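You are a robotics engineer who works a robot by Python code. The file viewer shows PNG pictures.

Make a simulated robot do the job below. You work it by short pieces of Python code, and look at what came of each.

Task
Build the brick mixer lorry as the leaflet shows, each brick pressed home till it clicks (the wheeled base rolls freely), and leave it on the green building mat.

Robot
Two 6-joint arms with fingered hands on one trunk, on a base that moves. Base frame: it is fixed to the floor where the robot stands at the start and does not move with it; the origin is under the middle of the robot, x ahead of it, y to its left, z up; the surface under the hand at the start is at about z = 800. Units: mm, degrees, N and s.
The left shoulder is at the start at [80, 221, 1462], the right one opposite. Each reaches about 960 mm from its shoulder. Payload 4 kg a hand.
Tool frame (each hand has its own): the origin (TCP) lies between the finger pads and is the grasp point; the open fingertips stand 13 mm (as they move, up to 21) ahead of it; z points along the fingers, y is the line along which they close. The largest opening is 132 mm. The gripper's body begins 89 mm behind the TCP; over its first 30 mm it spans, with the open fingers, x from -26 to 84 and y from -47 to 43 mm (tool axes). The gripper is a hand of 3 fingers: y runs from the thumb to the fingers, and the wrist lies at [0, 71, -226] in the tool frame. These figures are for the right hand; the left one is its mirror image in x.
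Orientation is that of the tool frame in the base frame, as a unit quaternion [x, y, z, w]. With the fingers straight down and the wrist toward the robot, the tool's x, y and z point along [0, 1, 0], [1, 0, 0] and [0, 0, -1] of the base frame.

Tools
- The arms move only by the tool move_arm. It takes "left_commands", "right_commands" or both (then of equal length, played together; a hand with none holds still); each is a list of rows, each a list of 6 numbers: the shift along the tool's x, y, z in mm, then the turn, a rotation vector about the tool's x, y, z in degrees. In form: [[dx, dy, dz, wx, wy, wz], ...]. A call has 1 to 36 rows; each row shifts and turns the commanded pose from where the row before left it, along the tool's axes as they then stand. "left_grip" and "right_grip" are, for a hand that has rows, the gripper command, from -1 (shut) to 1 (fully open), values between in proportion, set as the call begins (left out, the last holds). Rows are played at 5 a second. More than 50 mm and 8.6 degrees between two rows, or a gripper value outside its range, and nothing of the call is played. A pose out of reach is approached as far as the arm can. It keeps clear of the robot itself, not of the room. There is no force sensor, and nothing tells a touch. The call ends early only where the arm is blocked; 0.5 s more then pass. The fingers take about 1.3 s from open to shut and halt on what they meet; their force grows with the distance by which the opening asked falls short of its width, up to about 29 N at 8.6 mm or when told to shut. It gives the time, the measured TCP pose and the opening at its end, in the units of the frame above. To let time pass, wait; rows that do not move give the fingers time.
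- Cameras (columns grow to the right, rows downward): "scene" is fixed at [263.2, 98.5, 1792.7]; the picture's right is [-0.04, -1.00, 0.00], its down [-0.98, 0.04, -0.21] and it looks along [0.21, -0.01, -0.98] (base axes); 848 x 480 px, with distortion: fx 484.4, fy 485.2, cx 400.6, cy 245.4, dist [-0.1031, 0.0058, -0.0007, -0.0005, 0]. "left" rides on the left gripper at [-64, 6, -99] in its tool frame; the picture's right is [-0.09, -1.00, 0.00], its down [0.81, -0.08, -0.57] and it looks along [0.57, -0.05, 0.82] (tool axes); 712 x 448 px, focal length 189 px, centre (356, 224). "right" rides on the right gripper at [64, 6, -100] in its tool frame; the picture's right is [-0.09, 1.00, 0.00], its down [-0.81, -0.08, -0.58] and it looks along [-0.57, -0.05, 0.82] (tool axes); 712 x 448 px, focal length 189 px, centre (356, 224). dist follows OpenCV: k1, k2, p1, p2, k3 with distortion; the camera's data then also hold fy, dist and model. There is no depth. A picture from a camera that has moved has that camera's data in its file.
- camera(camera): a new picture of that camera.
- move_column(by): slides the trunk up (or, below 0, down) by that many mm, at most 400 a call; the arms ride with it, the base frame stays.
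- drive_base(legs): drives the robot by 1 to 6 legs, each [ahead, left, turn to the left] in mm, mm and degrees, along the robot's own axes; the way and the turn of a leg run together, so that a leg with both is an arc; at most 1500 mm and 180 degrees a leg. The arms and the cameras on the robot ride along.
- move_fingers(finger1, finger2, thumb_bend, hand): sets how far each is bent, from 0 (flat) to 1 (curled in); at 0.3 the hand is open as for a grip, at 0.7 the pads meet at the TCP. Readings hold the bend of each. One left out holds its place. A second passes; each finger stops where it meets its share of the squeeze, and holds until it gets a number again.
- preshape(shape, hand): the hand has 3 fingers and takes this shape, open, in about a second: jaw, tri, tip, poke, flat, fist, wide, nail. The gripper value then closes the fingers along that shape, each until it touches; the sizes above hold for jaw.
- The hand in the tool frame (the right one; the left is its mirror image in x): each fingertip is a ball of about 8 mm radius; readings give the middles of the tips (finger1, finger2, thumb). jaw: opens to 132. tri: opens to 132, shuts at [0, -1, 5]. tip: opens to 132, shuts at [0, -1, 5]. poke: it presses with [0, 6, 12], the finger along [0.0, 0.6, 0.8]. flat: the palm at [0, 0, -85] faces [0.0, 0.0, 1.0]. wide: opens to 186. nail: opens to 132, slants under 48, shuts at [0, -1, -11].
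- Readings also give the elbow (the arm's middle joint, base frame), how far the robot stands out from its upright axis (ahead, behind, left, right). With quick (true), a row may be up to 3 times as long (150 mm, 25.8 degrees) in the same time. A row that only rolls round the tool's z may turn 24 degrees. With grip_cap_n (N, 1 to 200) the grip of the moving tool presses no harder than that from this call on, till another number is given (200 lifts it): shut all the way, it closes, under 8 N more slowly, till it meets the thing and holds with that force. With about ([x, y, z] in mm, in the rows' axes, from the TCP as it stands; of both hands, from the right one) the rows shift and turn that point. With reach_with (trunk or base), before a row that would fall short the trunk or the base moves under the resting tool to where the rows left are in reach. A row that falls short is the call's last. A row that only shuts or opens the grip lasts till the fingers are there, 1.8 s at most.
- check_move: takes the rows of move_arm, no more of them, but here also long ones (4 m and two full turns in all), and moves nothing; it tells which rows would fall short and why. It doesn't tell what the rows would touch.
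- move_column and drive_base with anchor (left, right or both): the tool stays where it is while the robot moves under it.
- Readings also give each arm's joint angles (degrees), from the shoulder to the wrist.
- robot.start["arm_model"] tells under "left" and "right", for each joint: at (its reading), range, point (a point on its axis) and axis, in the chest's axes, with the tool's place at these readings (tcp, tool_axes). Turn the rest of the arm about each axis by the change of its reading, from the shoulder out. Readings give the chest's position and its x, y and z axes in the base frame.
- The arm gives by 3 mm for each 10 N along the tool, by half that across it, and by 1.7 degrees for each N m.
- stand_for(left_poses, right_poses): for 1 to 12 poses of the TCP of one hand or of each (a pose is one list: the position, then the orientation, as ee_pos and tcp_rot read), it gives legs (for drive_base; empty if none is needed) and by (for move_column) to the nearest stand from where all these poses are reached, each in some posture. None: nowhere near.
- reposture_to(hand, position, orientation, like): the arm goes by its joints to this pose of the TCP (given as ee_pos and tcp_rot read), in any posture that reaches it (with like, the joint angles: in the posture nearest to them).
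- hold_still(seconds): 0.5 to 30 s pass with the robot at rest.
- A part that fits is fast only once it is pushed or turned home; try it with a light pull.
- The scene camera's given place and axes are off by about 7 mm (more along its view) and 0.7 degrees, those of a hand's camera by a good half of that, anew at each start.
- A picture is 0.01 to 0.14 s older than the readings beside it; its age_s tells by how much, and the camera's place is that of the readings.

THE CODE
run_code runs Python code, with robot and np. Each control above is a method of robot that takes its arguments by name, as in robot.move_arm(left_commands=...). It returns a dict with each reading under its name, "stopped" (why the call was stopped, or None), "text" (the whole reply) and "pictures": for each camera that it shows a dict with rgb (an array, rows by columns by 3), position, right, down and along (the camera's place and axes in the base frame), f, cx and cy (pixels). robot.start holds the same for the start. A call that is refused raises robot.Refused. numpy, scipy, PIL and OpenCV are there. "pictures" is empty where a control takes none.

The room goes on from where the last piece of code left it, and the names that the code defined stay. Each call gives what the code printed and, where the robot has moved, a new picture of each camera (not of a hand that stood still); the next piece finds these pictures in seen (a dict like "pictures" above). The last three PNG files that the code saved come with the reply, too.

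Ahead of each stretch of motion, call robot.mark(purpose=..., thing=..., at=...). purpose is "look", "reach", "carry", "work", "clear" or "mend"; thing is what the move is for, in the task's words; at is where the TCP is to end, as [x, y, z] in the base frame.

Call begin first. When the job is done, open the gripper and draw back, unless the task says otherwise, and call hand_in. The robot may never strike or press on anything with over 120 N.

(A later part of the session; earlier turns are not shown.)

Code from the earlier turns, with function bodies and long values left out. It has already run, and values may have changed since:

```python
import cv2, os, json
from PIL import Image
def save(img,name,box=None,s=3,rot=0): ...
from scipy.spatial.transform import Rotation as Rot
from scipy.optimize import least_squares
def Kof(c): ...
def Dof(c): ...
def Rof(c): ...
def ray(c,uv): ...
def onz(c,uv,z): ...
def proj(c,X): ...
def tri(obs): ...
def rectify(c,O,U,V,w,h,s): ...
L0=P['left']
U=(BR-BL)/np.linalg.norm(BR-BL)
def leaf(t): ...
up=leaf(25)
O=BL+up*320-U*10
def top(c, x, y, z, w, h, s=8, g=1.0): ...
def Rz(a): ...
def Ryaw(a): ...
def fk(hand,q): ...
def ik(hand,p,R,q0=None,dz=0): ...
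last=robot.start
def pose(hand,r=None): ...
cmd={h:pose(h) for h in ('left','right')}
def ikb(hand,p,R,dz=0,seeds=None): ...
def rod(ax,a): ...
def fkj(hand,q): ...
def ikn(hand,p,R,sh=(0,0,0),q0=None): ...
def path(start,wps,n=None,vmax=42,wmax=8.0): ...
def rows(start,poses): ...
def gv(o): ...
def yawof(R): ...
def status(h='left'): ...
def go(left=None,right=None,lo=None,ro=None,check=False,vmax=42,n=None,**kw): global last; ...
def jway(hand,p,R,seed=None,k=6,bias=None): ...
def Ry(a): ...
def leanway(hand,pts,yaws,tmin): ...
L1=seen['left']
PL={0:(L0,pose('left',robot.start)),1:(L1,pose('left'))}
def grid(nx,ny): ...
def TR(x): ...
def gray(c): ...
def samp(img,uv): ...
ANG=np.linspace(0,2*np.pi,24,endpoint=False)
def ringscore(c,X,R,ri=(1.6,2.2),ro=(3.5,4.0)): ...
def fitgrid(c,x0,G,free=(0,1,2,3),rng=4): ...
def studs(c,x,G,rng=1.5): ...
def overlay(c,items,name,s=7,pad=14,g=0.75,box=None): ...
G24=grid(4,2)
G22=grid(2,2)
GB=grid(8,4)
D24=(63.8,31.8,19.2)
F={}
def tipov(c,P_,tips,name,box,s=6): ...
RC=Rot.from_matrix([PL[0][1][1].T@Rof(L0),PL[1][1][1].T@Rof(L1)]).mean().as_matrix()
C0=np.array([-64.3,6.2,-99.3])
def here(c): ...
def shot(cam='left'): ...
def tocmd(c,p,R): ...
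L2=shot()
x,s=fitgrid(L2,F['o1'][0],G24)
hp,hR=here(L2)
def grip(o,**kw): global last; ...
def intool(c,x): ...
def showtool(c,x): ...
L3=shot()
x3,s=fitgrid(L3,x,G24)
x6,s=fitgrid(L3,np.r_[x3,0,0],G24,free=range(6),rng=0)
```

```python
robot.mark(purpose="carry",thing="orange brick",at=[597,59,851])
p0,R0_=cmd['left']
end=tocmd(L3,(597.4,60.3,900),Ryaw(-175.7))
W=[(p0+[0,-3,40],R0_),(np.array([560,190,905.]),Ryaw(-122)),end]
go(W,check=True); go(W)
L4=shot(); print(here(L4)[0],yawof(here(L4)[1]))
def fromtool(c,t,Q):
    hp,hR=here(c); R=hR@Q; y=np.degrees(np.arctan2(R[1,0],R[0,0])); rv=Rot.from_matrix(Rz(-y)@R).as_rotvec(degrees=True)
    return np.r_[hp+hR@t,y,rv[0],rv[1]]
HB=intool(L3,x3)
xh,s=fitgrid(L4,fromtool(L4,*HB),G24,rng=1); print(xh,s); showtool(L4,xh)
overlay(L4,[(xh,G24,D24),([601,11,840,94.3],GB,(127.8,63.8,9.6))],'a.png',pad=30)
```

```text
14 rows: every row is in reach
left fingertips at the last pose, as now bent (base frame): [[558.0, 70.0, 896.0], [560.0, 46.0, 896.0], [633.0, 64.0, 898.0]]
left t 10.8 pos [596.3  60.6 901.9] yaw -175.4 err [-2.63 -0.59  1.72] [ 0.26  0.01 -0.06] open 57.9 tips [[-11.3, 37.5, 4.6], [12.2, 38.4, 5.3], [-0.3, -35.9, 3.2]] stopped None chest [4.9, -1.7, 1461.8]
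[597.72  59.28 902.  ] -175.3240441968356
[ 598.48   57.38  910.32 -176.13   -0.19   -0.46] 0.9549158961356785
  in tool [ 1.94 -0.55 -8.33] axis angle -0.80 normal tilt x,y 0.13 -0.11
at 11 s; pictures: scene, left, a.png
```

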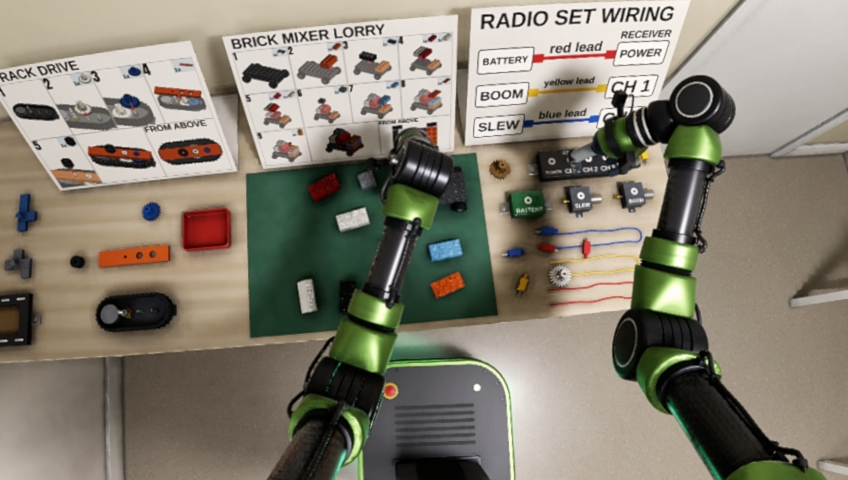

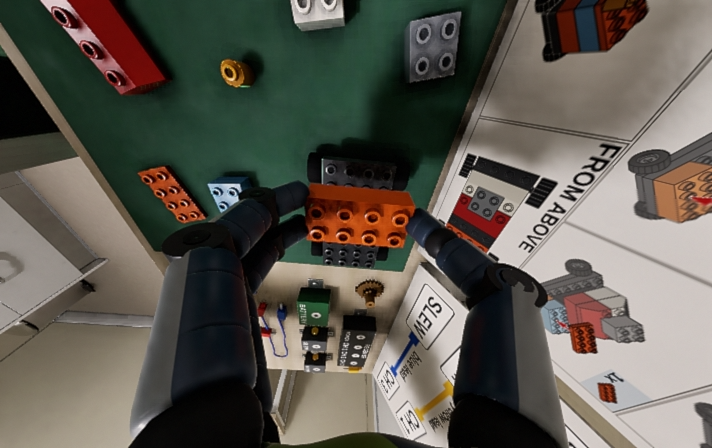

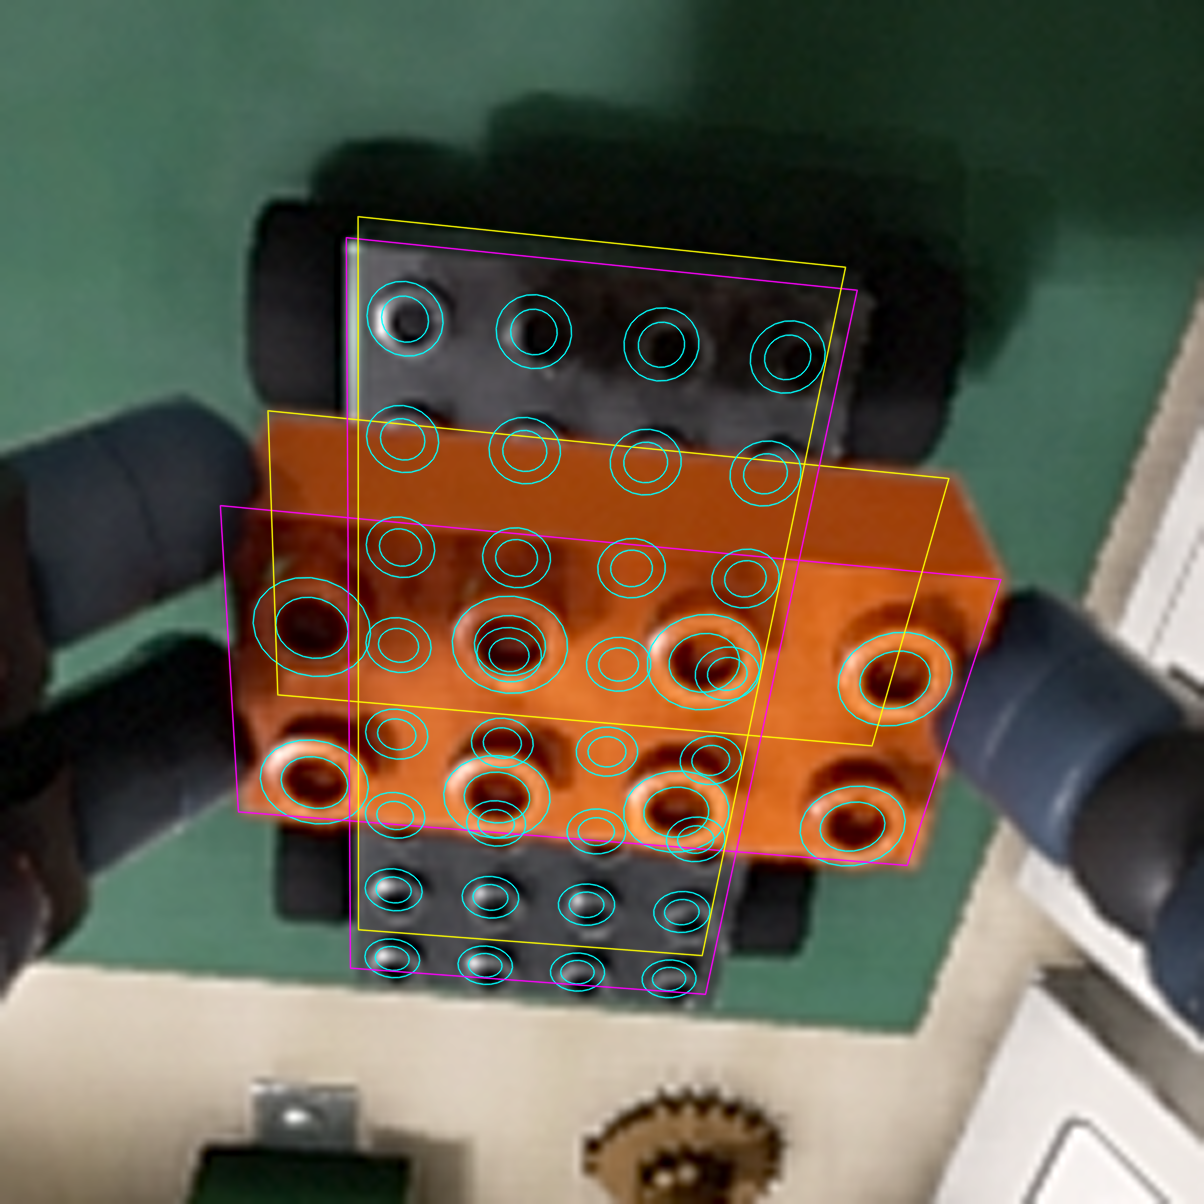

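```python
def enh(c,box,name,s=9,g=.5,mx=255):
    im=np.clip(c['rgb'][box[1]:box[3],box[0]:box[2]]/mx,0,1)**g*255
    Image.fromarray(cv2.resize(im.astype(np.uint8),None,fx=s,fy=s,interpolation=cv2.INTER_CUBIC)).save(name)
enh(L4,(295,140,425,280),'a.png',9,.6,130)
im=top(L4,601,11,840,170,110,8); im=(np.clip(im/130,0,1)**.6*255).astype(np.uint8); Image.fromarray(im).save('b.png')
Image.fromarray(rectify(L4,O+U*150-up*30,U,-up,300,310,4.2)).save('c.png')
xb,s=fitgrid(L4,[601,11,840,94.3],GB[28:],free=(0,1),rng=2); print(xb,s)
xb,s=fitgrid(L4,[601,11,840,94.3],GB[28:],rng=2); print(xb,s)
```

```text
[602.56  10.28 840.    94.3 ] 0.8301664670334399
[602.17  12.31 845.83  94.25] 0.9000711157245206
at 11 s; pictures: a.png, b.png, c.png
```

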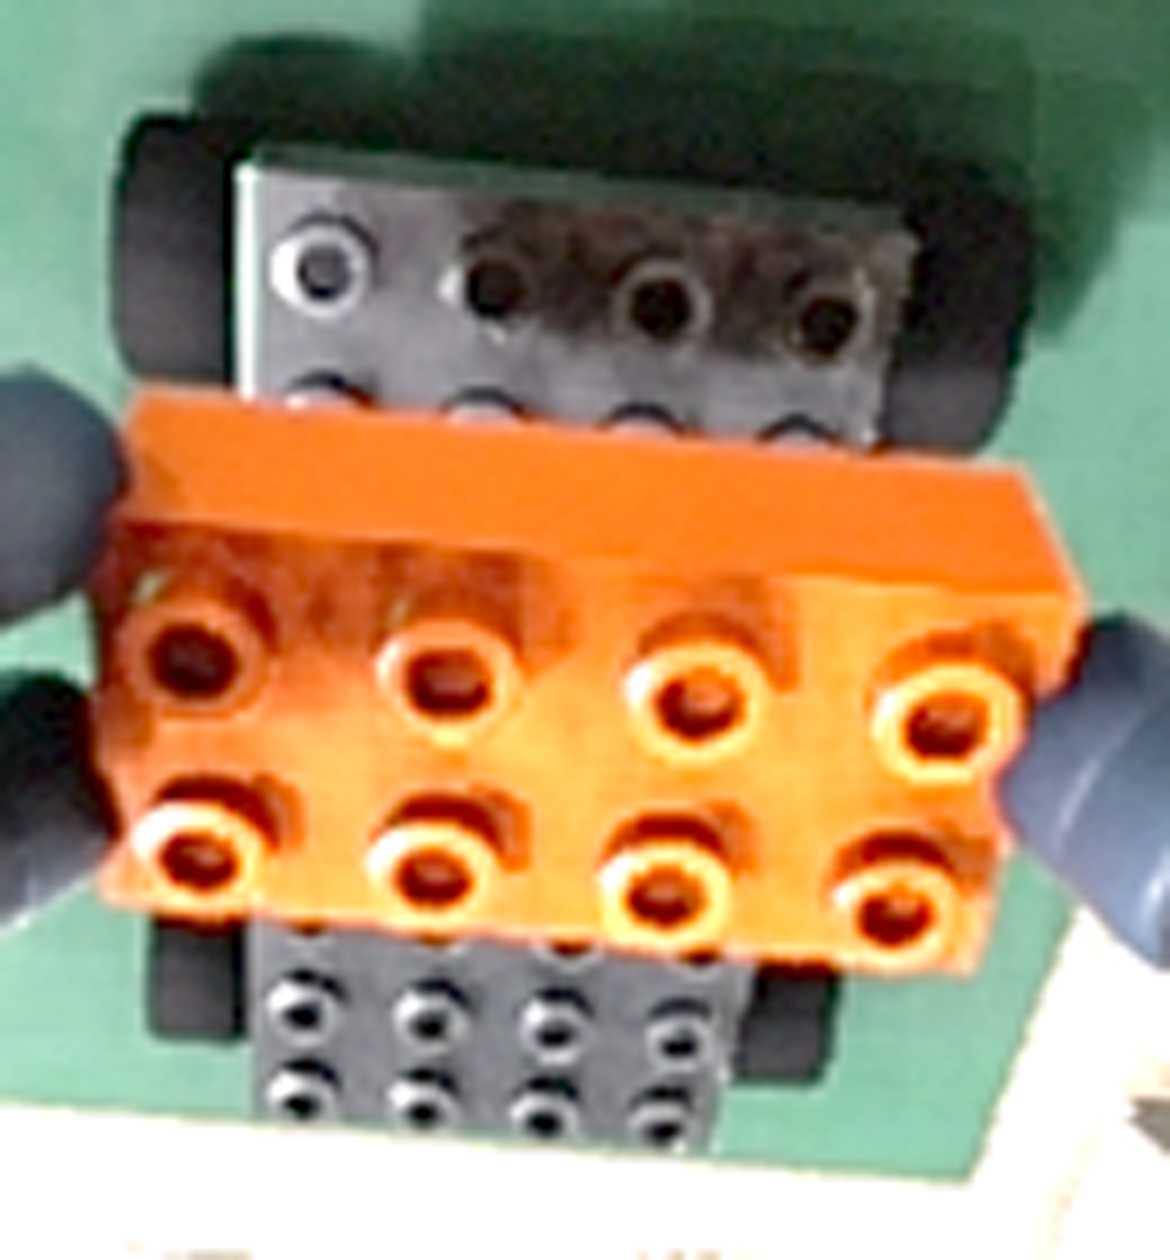

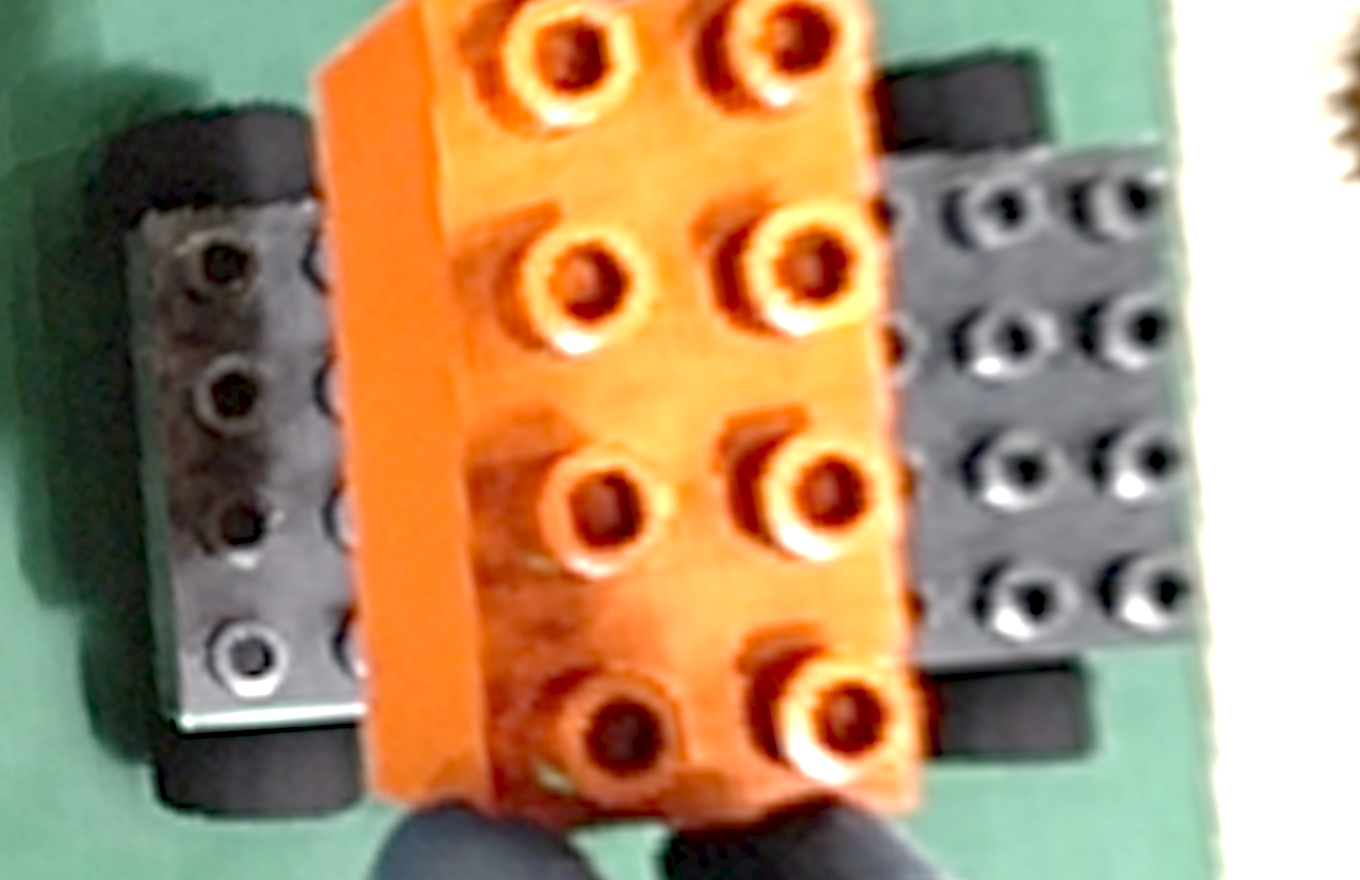

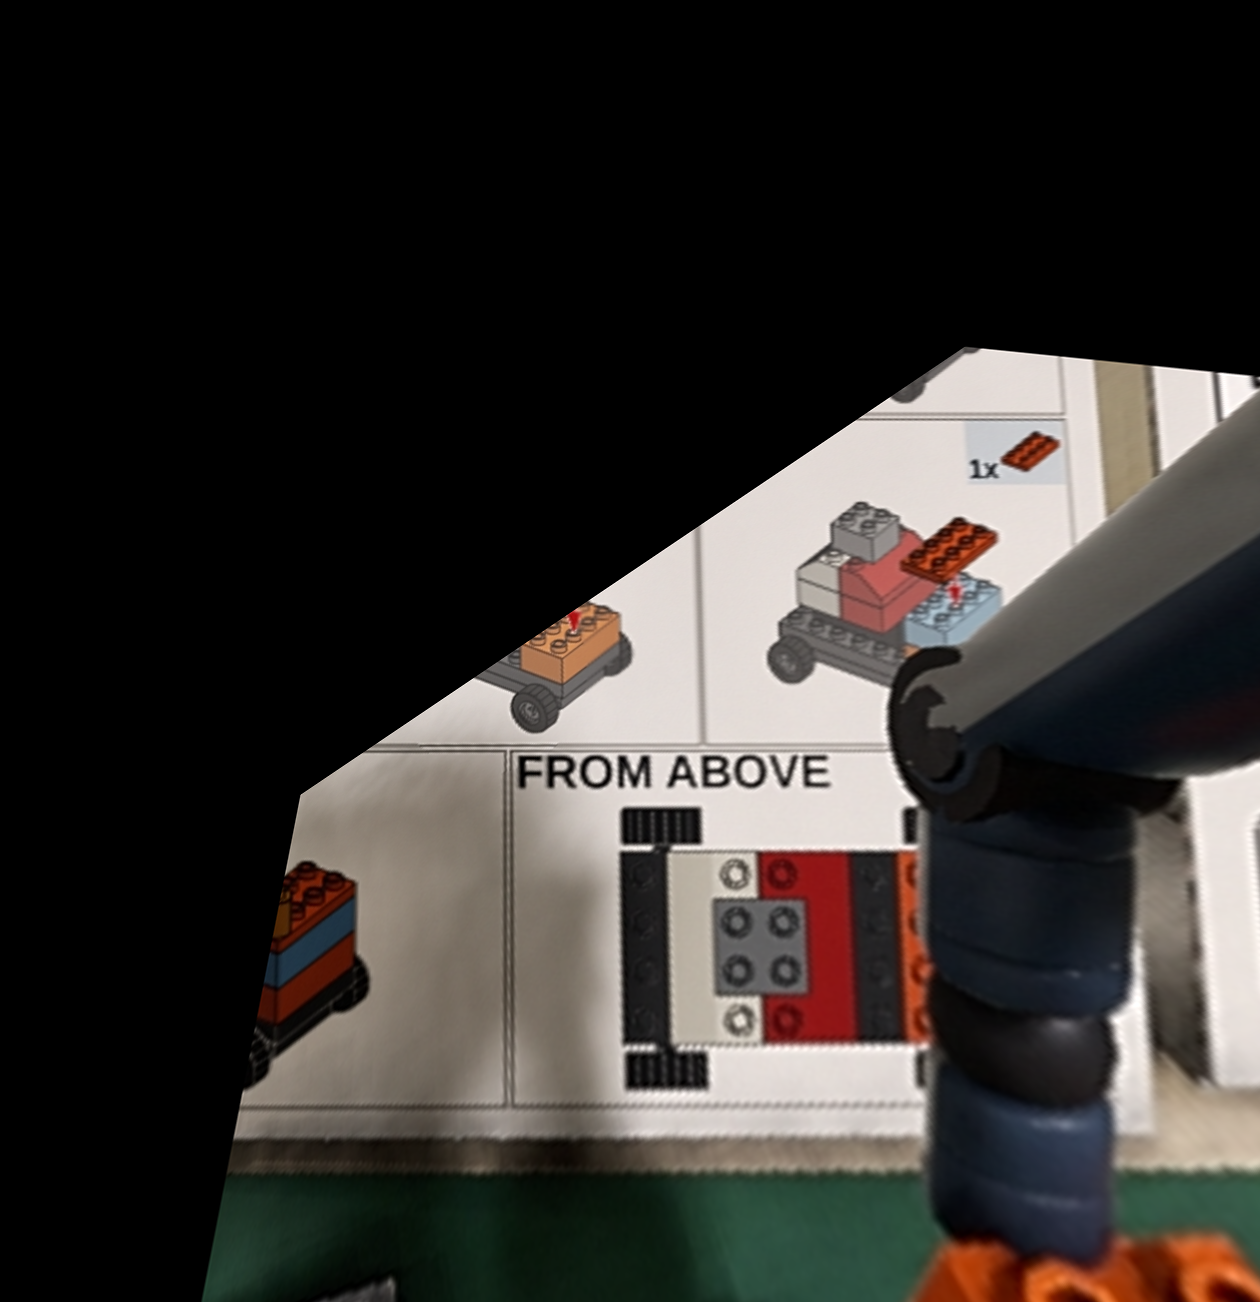

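```python
PO=0.5
OBS=[]
def addobs(fr,c,name,x0,G,idx=None,rng=2,free=(0,1,2,3),smin=.45):
    idx=np.arange(len(G)) if idx is None else np.array(idx)
    x,s=fitgrid(c,x0,G[idx],free=free,rng=rng); uv,S=studs(c,x,G[idx])
    ok=(S>smin)&(uv[:,0]>6)&(uv[:,0]<706)&(uv[:,1]>6)&(uv[:,1]<442)
    OBS.append((fr,c,name,G[idx][ok],uv[ok])); print(fr,name,x,round(s,2),ok.sum()); return x
addobs(0,L0,'white',F['w0'][0],G24);addobs(0,L0,'orange',F['o0'][0],G24);addobs(0,L0,'red',F['r0'][0],G24);addobs(0,L0,'grey',F['g0'][0],G22)
addobs(1,L1,'white',F['w1'][0],G24);addobs(1,L1,'orange',F['o1'][0],G24)
xr1=addobs(1,L1,'red',[616,246,830,-62.2],G24,[0,1,2,3,4])
addobs(1,L1,'base',[599.07,9.65,841.92,94.6],GB,range(12,32))
xw2=addobs(2,L2,'white',F['w1'][0],G24,[1,2,3,4,5,6,7]);addobs(2,L2,'orange',[537.12,295.42,829.75,-79.13],G24)
xg4=addobs(4,L4,'grey',[628,151,830,-72],G22,rng=4)
xb4=addobs(4,L4,'base',[602.5,11.5,842.5,94.3],GB,list(range(8))+list(range(28,32)),rng=1)
overlay(L4,[(xb4,GB,(127.8,63.8,9.6)),(xg4,G22,(31.8,31.8,19.2))],'a.png',g=.5)
overlay(L2,[(xw2,G24,D24)],'b.png')
overlay(L1,[(xr1,G24,D24)],'c.png')
```

```text
0 white [539.62 182.8  829.7  -75.17] 0.97 8
0 orange [533.09 291.23 829.1  -79.28] 0.79 8
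0 red [613.29 243.22 828.96 -62.19] 0.84 8
0 grey [625.8  151.56 830.05 -71.9 ] 1.0 4
1 white [543.36 186.72 830.26 -75.16] 0.9 8
1 orange [536.04 294.99 832.16 -78.97] 0.7 8
1 red [618.38 247.11 828.59 -62.14] 0.6 5
1 base [598.58  11.24 842.96  94.36] 0.97 20
2 white [545.1  185.43 827.88 -74.52] 0.9 6
2 orange [537.24 295.77 829.97 -79.1 ] 0.86 8
4 grey [632.29 151.16 823.59 -71.63] 0.21 0
4 base [602.72  11.46 844.12  94.17] 0.92 12
at 11 s; pictures: a.png, b.png, c.png
```

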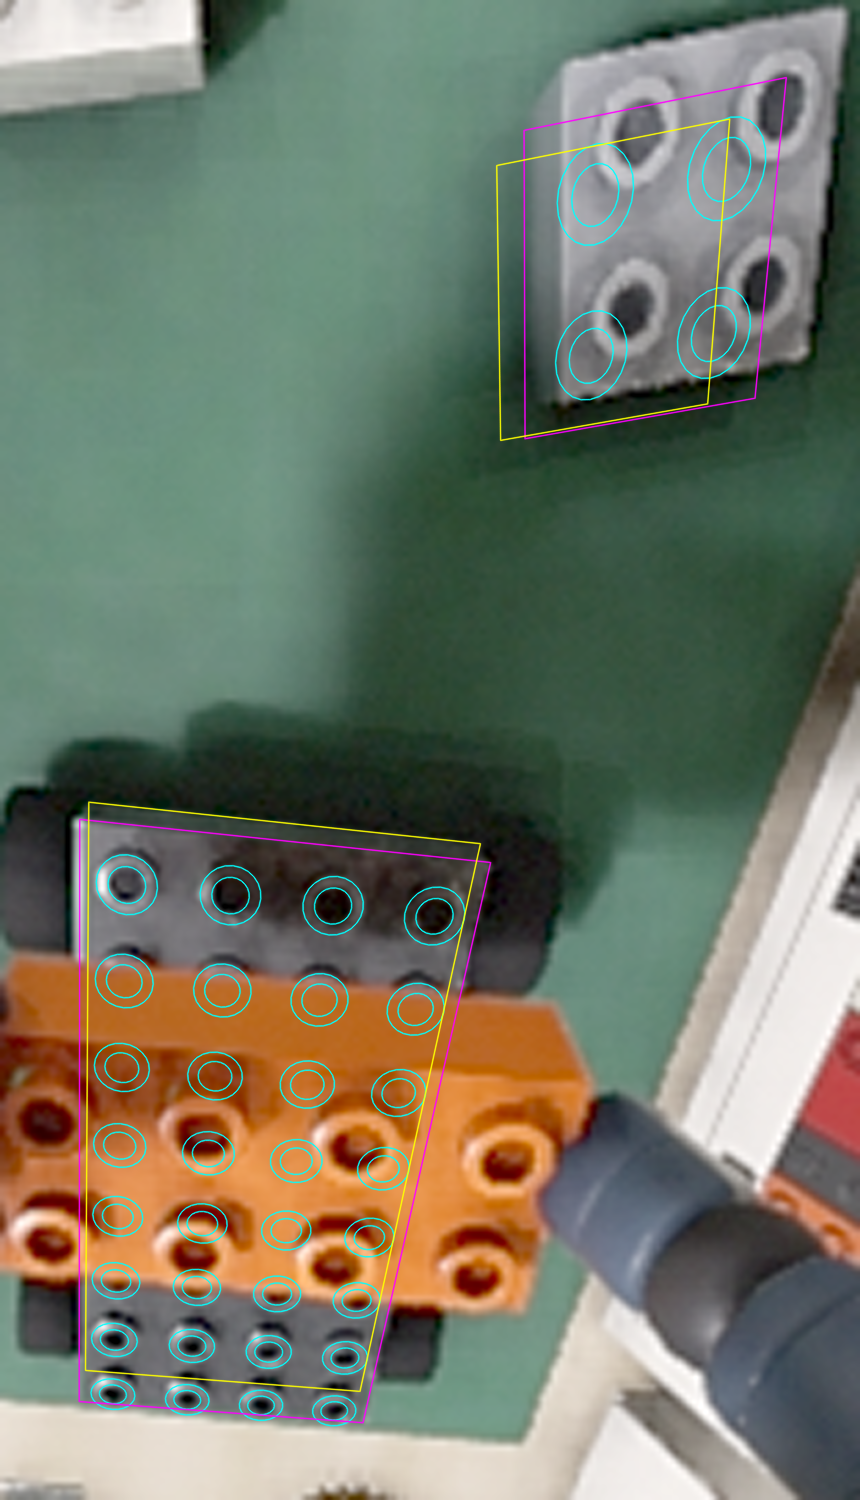

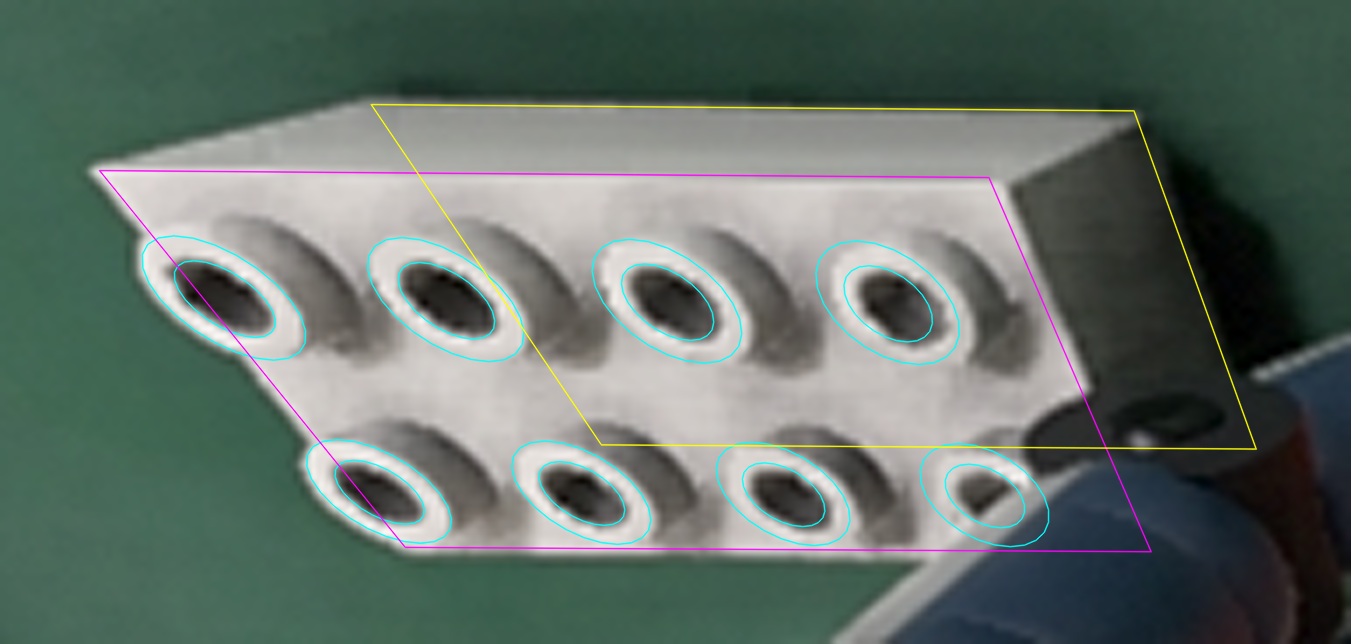

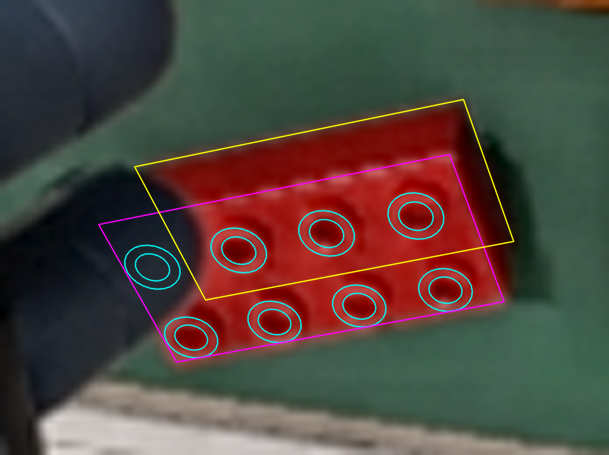

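```python
OBS=[o for o in OBS if not (o[0]==4 and o[2]=='grey') and not (o[0]==2 and o[2]=='white')]
xg4=addobs(4,L4,'grey',[636,156,830,-72],G22,rng=4)
xw2=addobs(2,L2,'white',xw2,G24,[0,2,3,4,5,6,7]); 
def corr(c,v,e=np.zeros(6)):
    """camera with mount correction v (tool axes: shift, rotvec deg) and pose noise e"""
    hp,hR=here(c); hR2=Rot.from_rotvec(e[3:],degrees=True).as_matrix()@hR
    R=hR2@Rot.from_rotvec(v[3:6],degrees=True).as_matrix()@RC; d=dict(c)
    d['position']=hp+e[:3]+hR2@(C0+v[:3]); d['right'],d['down'],d['along']=R.T
    if len(v)>6: d['f']=c['f']*(1+v[6]/100)
    return d
def ba(OBS,init,sp=.6,sr=.12,sf=1e-3,verbose=True):
    names=sorted({o[2] for o in OBS}); frs=sorted({o[0] for o in OBS})
    def un(z): return z[:7],{n:z[7+4*i:11+4*i] for i,n in enumerate(names)},{f:z[7+4*len(names)+6*i:13+4*len(names)+6*i] for i,f in enumerate(frs)}
    def res(z,parts=False):
        v,X,E=un(z); out=[]
        for fr,c,n,G,uv in OBS:
            p,R=TR(X[n]); out.append(((proj(corr(c,v,E[fr]),p+G@R.T)-uv)/.3).ravel())
        if parts: return out
        out+=[v[:3]/3,v[3:6]/.4,v[6:]/sf]+[np.r_[e[:3]/sp,e[3:]/sr] for e in E.values()]
        zs=[X[n][2] for n in names if n in ('white','orange','red','grey','black','blue')]
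        out.append((np.array(zs)-np.mean(zs))/.1)
        return np.concatenate(out)
    z0=np.r_[np.zeros(7),np.concatenate([init[n][:4] for n in names]),np.zeros(6*len(frs))]
    r=least_squares(res,z0,loss='soft_l1',f_scale=2); v,X,E=un(r.x)
    sd=np.sqrt(np.diag(np.linalg.inv(r.jac.T@r.jac)))
    if verbose:
        print('mount',v,'sd',sd[:7],'cost',r.cost)
        for n in X: print(n,X[n])
        for f in E: print(f,E[f])
        print([(o[0],o[2],round(float(np.sqrt(np.mean(q**2))*.3),2)) for o,q in zip(OBS,res(r.x,True))])
    return v,X,E
INIT=dict(white=[542,185,829,-75],orange=[535,293,829,-79],red=[615,245,829,-62],grey=[630,153,829,-72],base=[601,11,842,94])
V,X,E=ba(OBS,INIT)
V2,X2,E2=ba(OBS,INIT,sf=2)
```

```text
4 grey [633.79 155.58 831.17 -71.78] 0.98 4
2 white [544.06 186.98 829.31 -75.07] 0.99 7
mount [ 0.93  2.45  3.12 -0.2   0.17  0.1   0.  ] sd [0.52 0.53 1.98 0.1  0.11 0.14 0.  ] cost 11.631226328328943
base [599.57   9.76 841.33  94.16]
grey [630.7  153.54 828.19 -71.83]
orange [538.44 292.76 828.17 -79.1 ]
red [618.44 244.84 828.22 -62.16]
white [544.92 184.74 828.18 -75.17]
0 [ 0.26  0.03 -0.09  0.01 -0.02  0.  ]
1 [ 0.09  0.5  -0.2   0.03  0.   -0.01]
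2 [-0.28 -0.34  0.82 -0.03  0.01  0.01]
4 [-0.07 -0.17 -0.42 -0.02 -0.01  0.01]
[(0, 'white', 0.09), (0, 'orange', 0.07), (0, 'red', 0.07), (0, 'grey', 0.04), (1, 'white', 0.06), (1, 'orange', 0.11), (1, 'red', 0.12), (1, 'base', 0.08), (2, 'orange', 0.08), (4, 'base', 0.12), (4, 'grey', 0.07), (2, 'white', 0.08)]
mount [ 0.62  2.48  2.66 -0.2   0.21  0.09  0.22] sd [0.79 0.53 2.14 0.1  0.14 0.14 0.42] cost 11.497575746117029
base [599.55   9.81 841.67  94.17]
grey [630.66 153.59 828.48 -71.82]
orange [538.43 292.73 828.46 -79.1 ]
red [618.42 244.85 828.52 -62.15]
white [544.91 184.73 828.47 -75.16]
0 [ 0.24  0.02 -0.14  0.02 -0.02 -0.  ]
1 [ 0.03  0.47 -0.15  0.03  0.   -0.01]
2 [-0.18 -0.33  0.77 -0.03  0.01  0.01]
4 [-0.09 -0.14 -0.38 -0.01 -0.01  0.01]
[(0, 'white', 0.09), (0, 'orange', 0.08), (0, 'red', 0.07), (0, 'grey', 0.04), (1, 'white', 0.06), (1, 'orange', 0.11), (1, 'red', 0.13), (1, 'base', 0.08), (2, 'orange', 0.08), (4, 'base', 0.12), (4, 'grey', 0.08), (2, 'white', 0.08)]
at 11 s; pictures: none, as the robot has not moved
```

```python
here0=here
def here(c): return c['tcp'] if 'tcp' in c else here0(c)
def cal(c):
    raw=c.get('raw',c); d=corr(raw,V); d['tcp']=here0(raw); d['raw']=raw; return d
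def shot(): return cal(robot.camera(camera='left')['pictures']['left'])
def pnp(c,x0,G,uv,prior=None,ps=None):
    x0=np.r_[x0,np.zeros(6-len(x0))]; pr=x0 if prior is None else np.r_[prior,np.zeros(6-len(prior))]
    def res(x):
        p,R=TR(x); return np.r_[((proj(c,p+G@R.T)-uv)/.15).ravel(),(x-pr)/np.array(ps if ps is not None else [1e3]*6)]
    r=least_squares(res,x0,loss='soft_l1',f_scale=1.5); sd=np.sqrt(np.diag(np.linalg.inv(r.jac.T@r.jac)))
    return r.x,sd,np.sqrt(np.mean(r.fun[:-6]**2))*.15
def meas(c,x0,G,idx=None,ps=(9,9,9,9,.01,.01),rng=2,smin=.45,name='',free=(0,1,3)):
    x0=np.r_[x0,np.zeros(6-len(x0))]
    idx=np.arange(len(G)) if idx is None else np.array(list(idx))
    x,s=fitgrid(c,x0,G[idx],free=free,rng=rng); uv,S=studs(c,x,G[idx])
    ok=(S>smin)&(uv[:,0]>6)&(uv[:,0]<706)&(uv[:,1]>6)&(uv[:,1]<442)
    x,sd,rms=pnp(c,x,G[idx][ok],uv[ok],x0,ps); print(name,x,'sd',sd,'n',ok.sum(),'score %.2f rms %.2f'%(s,rms)); return x
c3=cal(L3); c4=cal(L4)
x3=meas(c3,[538.5,292.5,829,-79.5],G24,name='grasp'); showtool(c3,x3)
x3f=meas(c3,x3,G24,ps=(9,9,9,9,5,5),name='grasp6'); showtool(c3,x3f)
HB=intool(c3,x3)
xh=meas(c4,fromtool(c4,*HB),G24,name='held'); showtool(c4,xh)
xhf=meas(c4,xh,G24,ps=(9,9,9,9,5,5),name='held6'); showtool(c4,xhf)
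xb=meas(c4,X['base'],GB,list(range(8))+list(range(28,32)),ps=(9,9,.5,9,.05,.05),rng=1,name='base')
overlay(c4,[(xh,G24,D24)],'a.png',s=10)
overlay(c4,[(xhf,G24,D24)],'b.png',s=10)
```

```text
grasp [538.95 292.49 827.86 -79.76   0.     0.  ] sd [0.13 0.06 0.19 0.13 0.01 0.01] n 8 score 0.85 rms 0.18
  in tool [ 2.68  2.09 -6.1 ] axis angle -0.37 normal tilt x,y 0.13 -0.11
grasp6 [539.08 292.49 827.68 -79.13   0.27   1.12] sd [0.12 0.05 0.17 0.23 0.43 0.36] n 8 score 0.86 rms 0.11
  in tool [ 2.81  2.1  -5.92] axis angle 0.27 normal tilt x,y -0.14 1.01
held [ 596.03   55.78  907.57 -175.91   -0.19   -0.45] sd [0.04 0.13 0.18 0.13 0.01 0.01] n 8 score 0.95 rms 0.13
  in tool [ 3.34  2.   -5.57] axis angle -0.58 normal tilt x,y 0.13 -0.11
held6 [ 596.01   55.79  907.58 -175.57   -0.17    0.15] sd [0.05 0.14 0.2  0.23 0.44 0.36] n 8 score 0.96 rms 0.10
  in tool [ 3.33  2.03 -5.58] axis angle -0.25 normal tilt x,y 0.11 0.50
base [599.63   9.92 841.71  94.11   0.    -0.01] sd [0.05 0.12 0.19 0.06 0.05 0.05] n 12 score 0.92 rms 0.12
at 11 s; pictures: a.png, b.png
```

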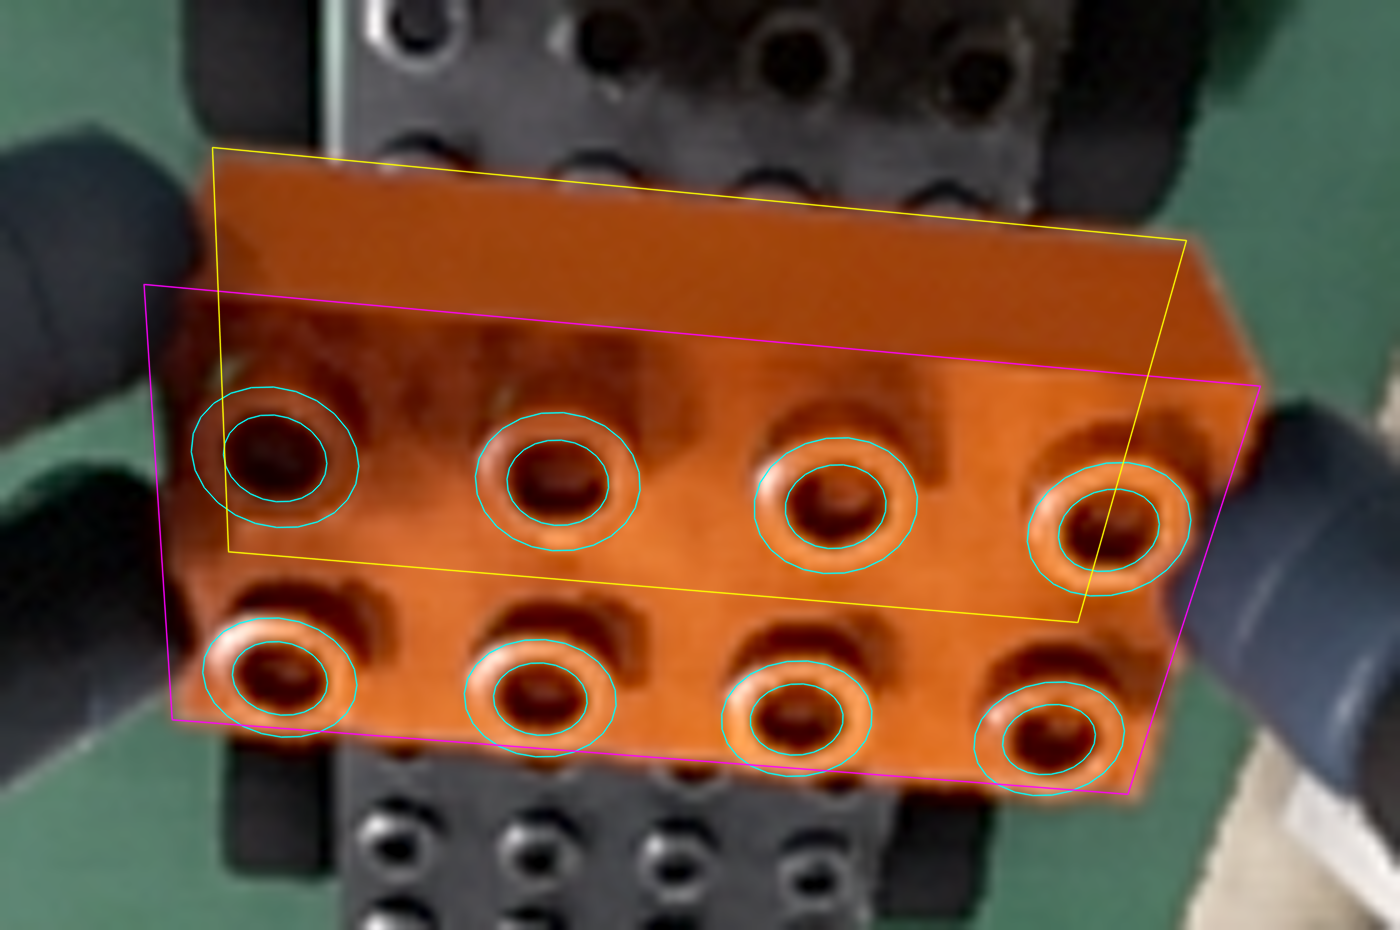

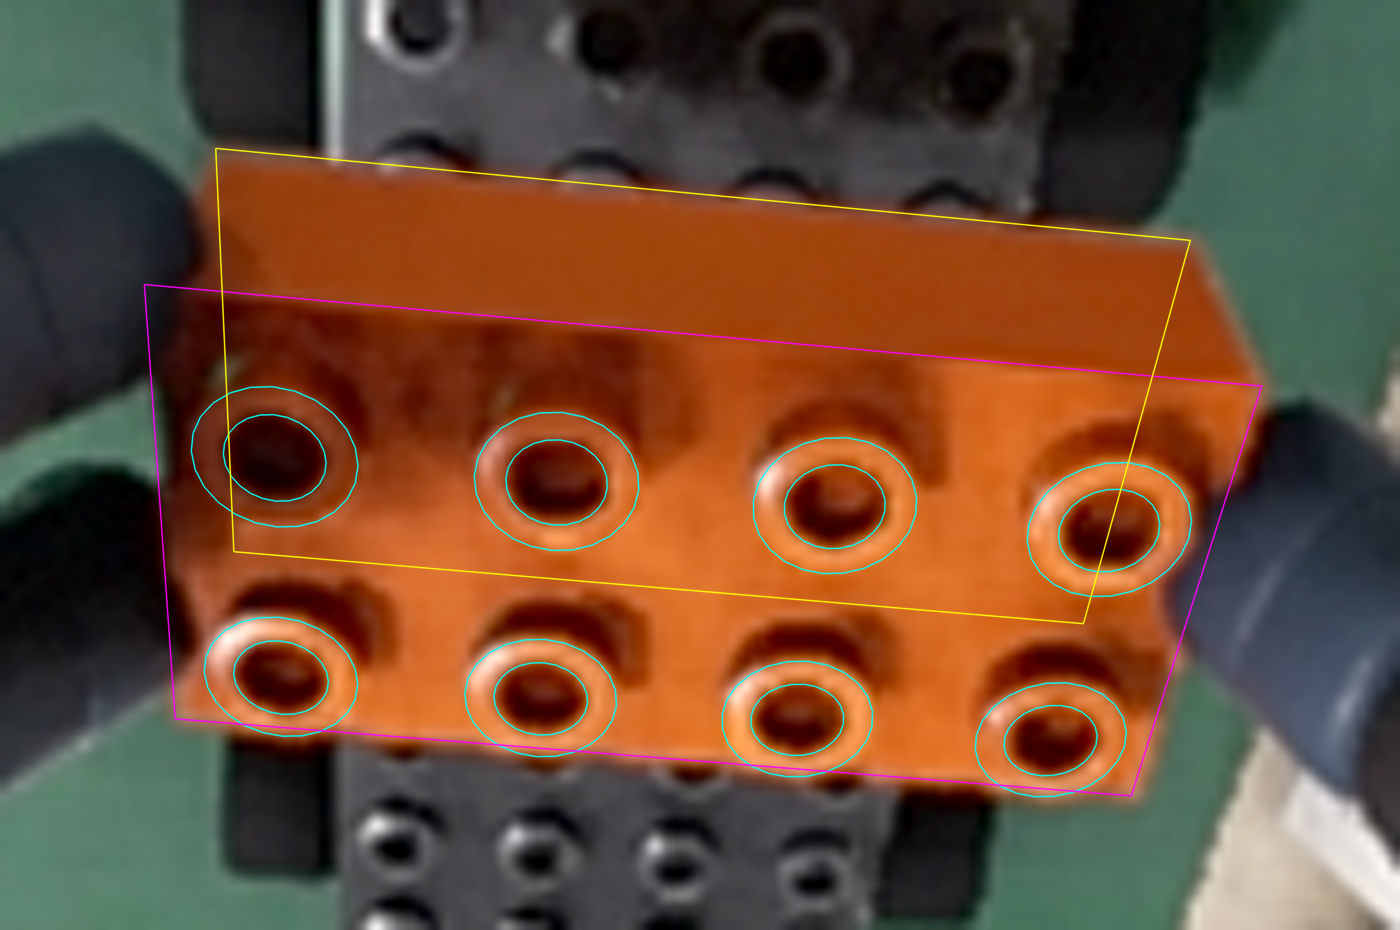

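```python
def seat(xb,a,b,dz,dyaw):
    p,R=TR(xb[:4]); return np.r_[p+R@np.array([a,b,dz]),xb[3]+dyaw]
def bring(c,xh,xs,up=0):
    """command that brings the held brick (measured xh) to xs, raised by up"""
    ph,Rh=TR(xh); ps,Rs=TR(xs); D=Rs@Rh.T; hp,hR=here(c)
    return tocmd(c,ps+[0,0,up]+D@(hp-ph),D@hR)
def rel(xh,xs):
    ph,Rh=TR(xh); ps,Rs=TR(xs); pb=ph-Rh[:,2]*23.7; sb=ps-Rs[:,2]*23.7
    print('  off seat: top',ph-ps,'bottom',pb-sb,'rot',Rot.from_matrix(Rh@Rs.T).as_rotvec(degrees=True))
xs=seat(xb,48,0,19.2,90); rel(xhf,xs)
HB=intool(c4,xhf)
go([bring(c4,xhf,xs,8)],vmax=18)
c5=shot()
xh=meas(c5,fromtool(c5,*HB),G24,ps=(9,9,9,9,.7,.7),name='held',rng=1); showtool(c5,xh)
xb5=meas(c5,xb,GB,range(16),ps=(9,9,.5,9,.05,.05),rng=1,name='base')
rel(xh,seat(xb5,48,0,19.2,90)); rel(xh,xs)
overlay(c5,[(xh,G24,D24),(xb5,GB[:16],(127.8,63.8,9.6))],'a.png',s=10,g=.55)
```

```text
off seat: top [-0.18 -2.01 46.68] bottom [-0.12 -1.93 46.68] rot [ 0.18 -0.14  0.31]
left t 11.9 pos [595.9  62.3 862.6] yaw -175.9 err [-3.21 -0.88  1.11] [-0.06  0.18 -0.23] open 57.9 tips [[-11.3, 37.5, 4.6], [12.2, 38.4, 5.3], [-0.3, -35.9, 3.2]] stopped None chest [5.0, -1.6, 1461.8]
held [ 594.86   58.95  867.32 -175.96    0.29    0.01] sd [0.05 0.14 0.19 0.22 0.36 0.32] n 8 score 0.95 rms 0.09
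  in tool [ 3.28  2.03 -5.65] axis angle -0.20 normal tilt x,y 0.13 0.53
base [598.77  11.24 840.57  94.31   0.     0.02] sd [0.08 0.29 0.25 0.11 0.05 0.05] n 16 score 0.96 rms 0.13
  off seat: top [-0.3  -0.16  7.55] bottom [-0.29 -0.28  7.55] rot [-0.29 -0.03 -0.27]
  off seat: top [-1.33  1.15  6.42] bottom [-1.32  1.03  6.42] rot [-0.29 -0.03 -0.08]
at 12 s; pictures: scene, left, a.png
```

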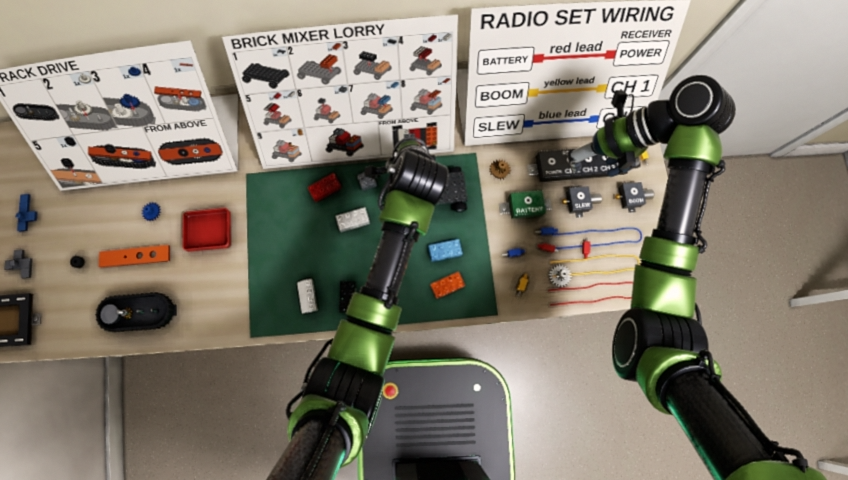

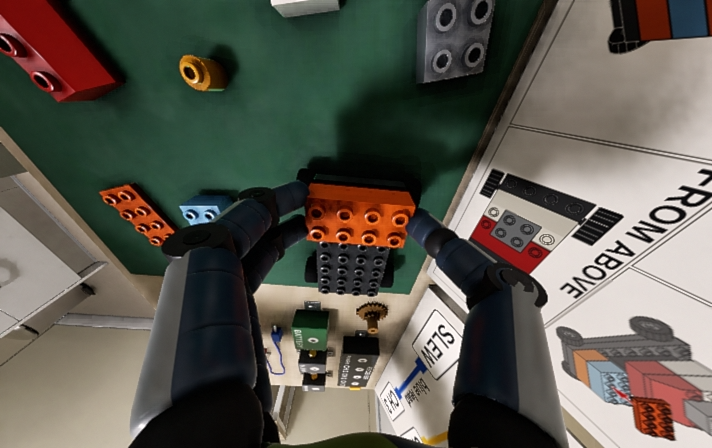

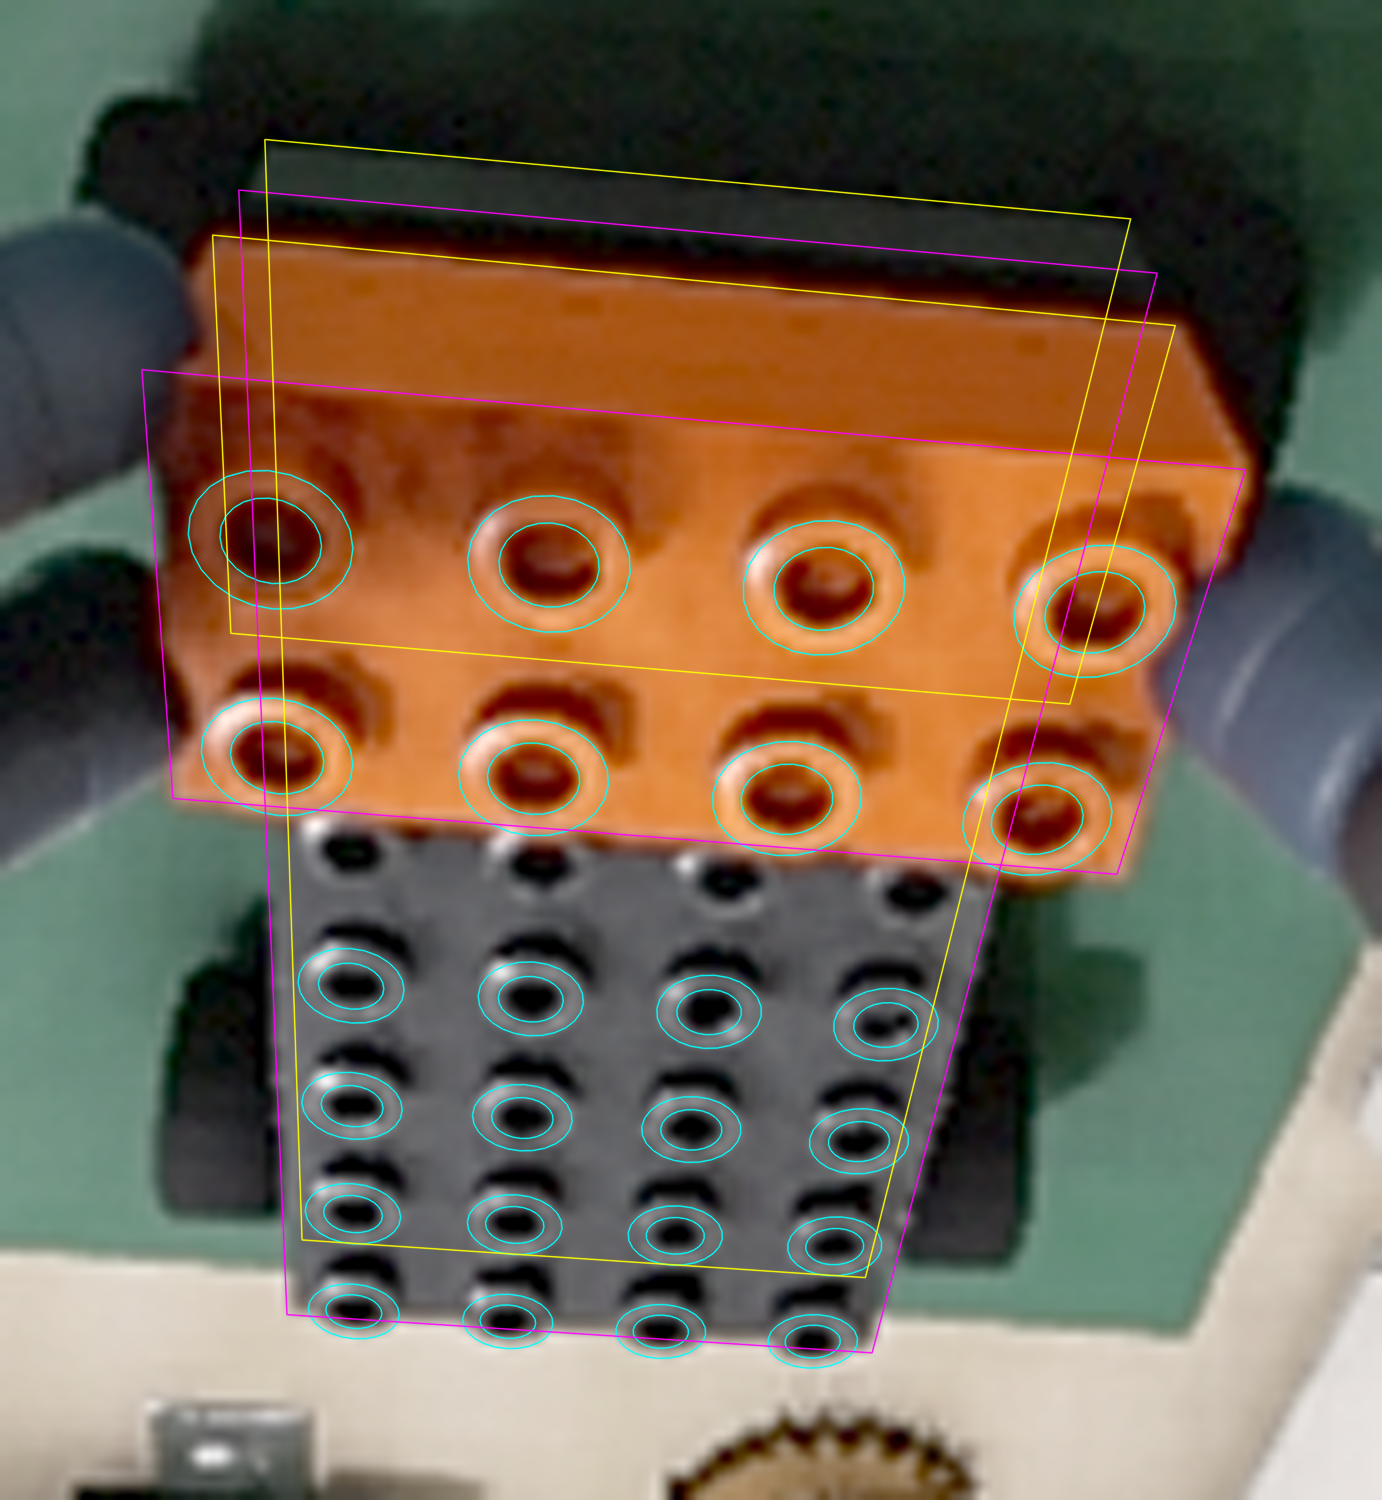

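```python
robot.mark(purpose="work",thing="orange brick",at=[596,61,854])
xs=seat(xb5,48,0,19.2,90)
SE=bring(c5,xh,xs,0)
def atseat(d): return (SE[0]+[0,0,d],SE[1])
go([atseat(4),atseat(-3)],vmax=3)
def look1(tag='a.png'):
    global c6,xh6,xb6
    c6=shot()
    xh6=meas(c6,fromtool(c6,*HB),G24,ps=(9,9,9,9,3,3),name='held',rng=2,free=(0,1,2,3)); showtool(c6,xh6)
    xb6=meas(c6,xb5,GB,range(16),ps=(9,9,2,9,.5,.5),rng=2,name='base')
    rel(xh6,seat(xb6,48,0,19.2,90))
    overlay(c6,[(xh6,G24,D24),(xb6,GB[:16],(127.8,63.8,9.6))],tag,s=10,g=.55)
look1()
```

```text
left t 13.4 pos [598.   61.  857.7] yaw -175.4 err [-1.4  -2.37  6.74] [ 0.06 -0.08 -0.02] open 57.9 tips [[-11.3, 37.5, 4.6], [12.2, 38.4, 5.3], [-0.3, -35.9, 3.2]] stopped None chest [3.0, -1.2, 1463.0]
held [ 595.67   57.44  864.6  -175.41    0.94   -0.14] sd [0.05 0.15 0.21 0.24 0.45 0.35] n 8 score 0.96 rms 0.14
  in tool [ 3.17  2.18 -6.45] axis angle -0.10 normal tilt x,y -0.95 0.38
base [599.51  10.65 836.94  94.31   0.11   0.81] sd [0.12 0.37 0.38 0.16 0.19 0.2 ] n 16 score 0.86 rms 0.15
  off seat: top [-0.23 -1.08  8.46] bottom [-0.26 -1.47  8.46] rot [-0.95  0.07  0.28]
at 13 s; pictures: scene, left, a.png
```

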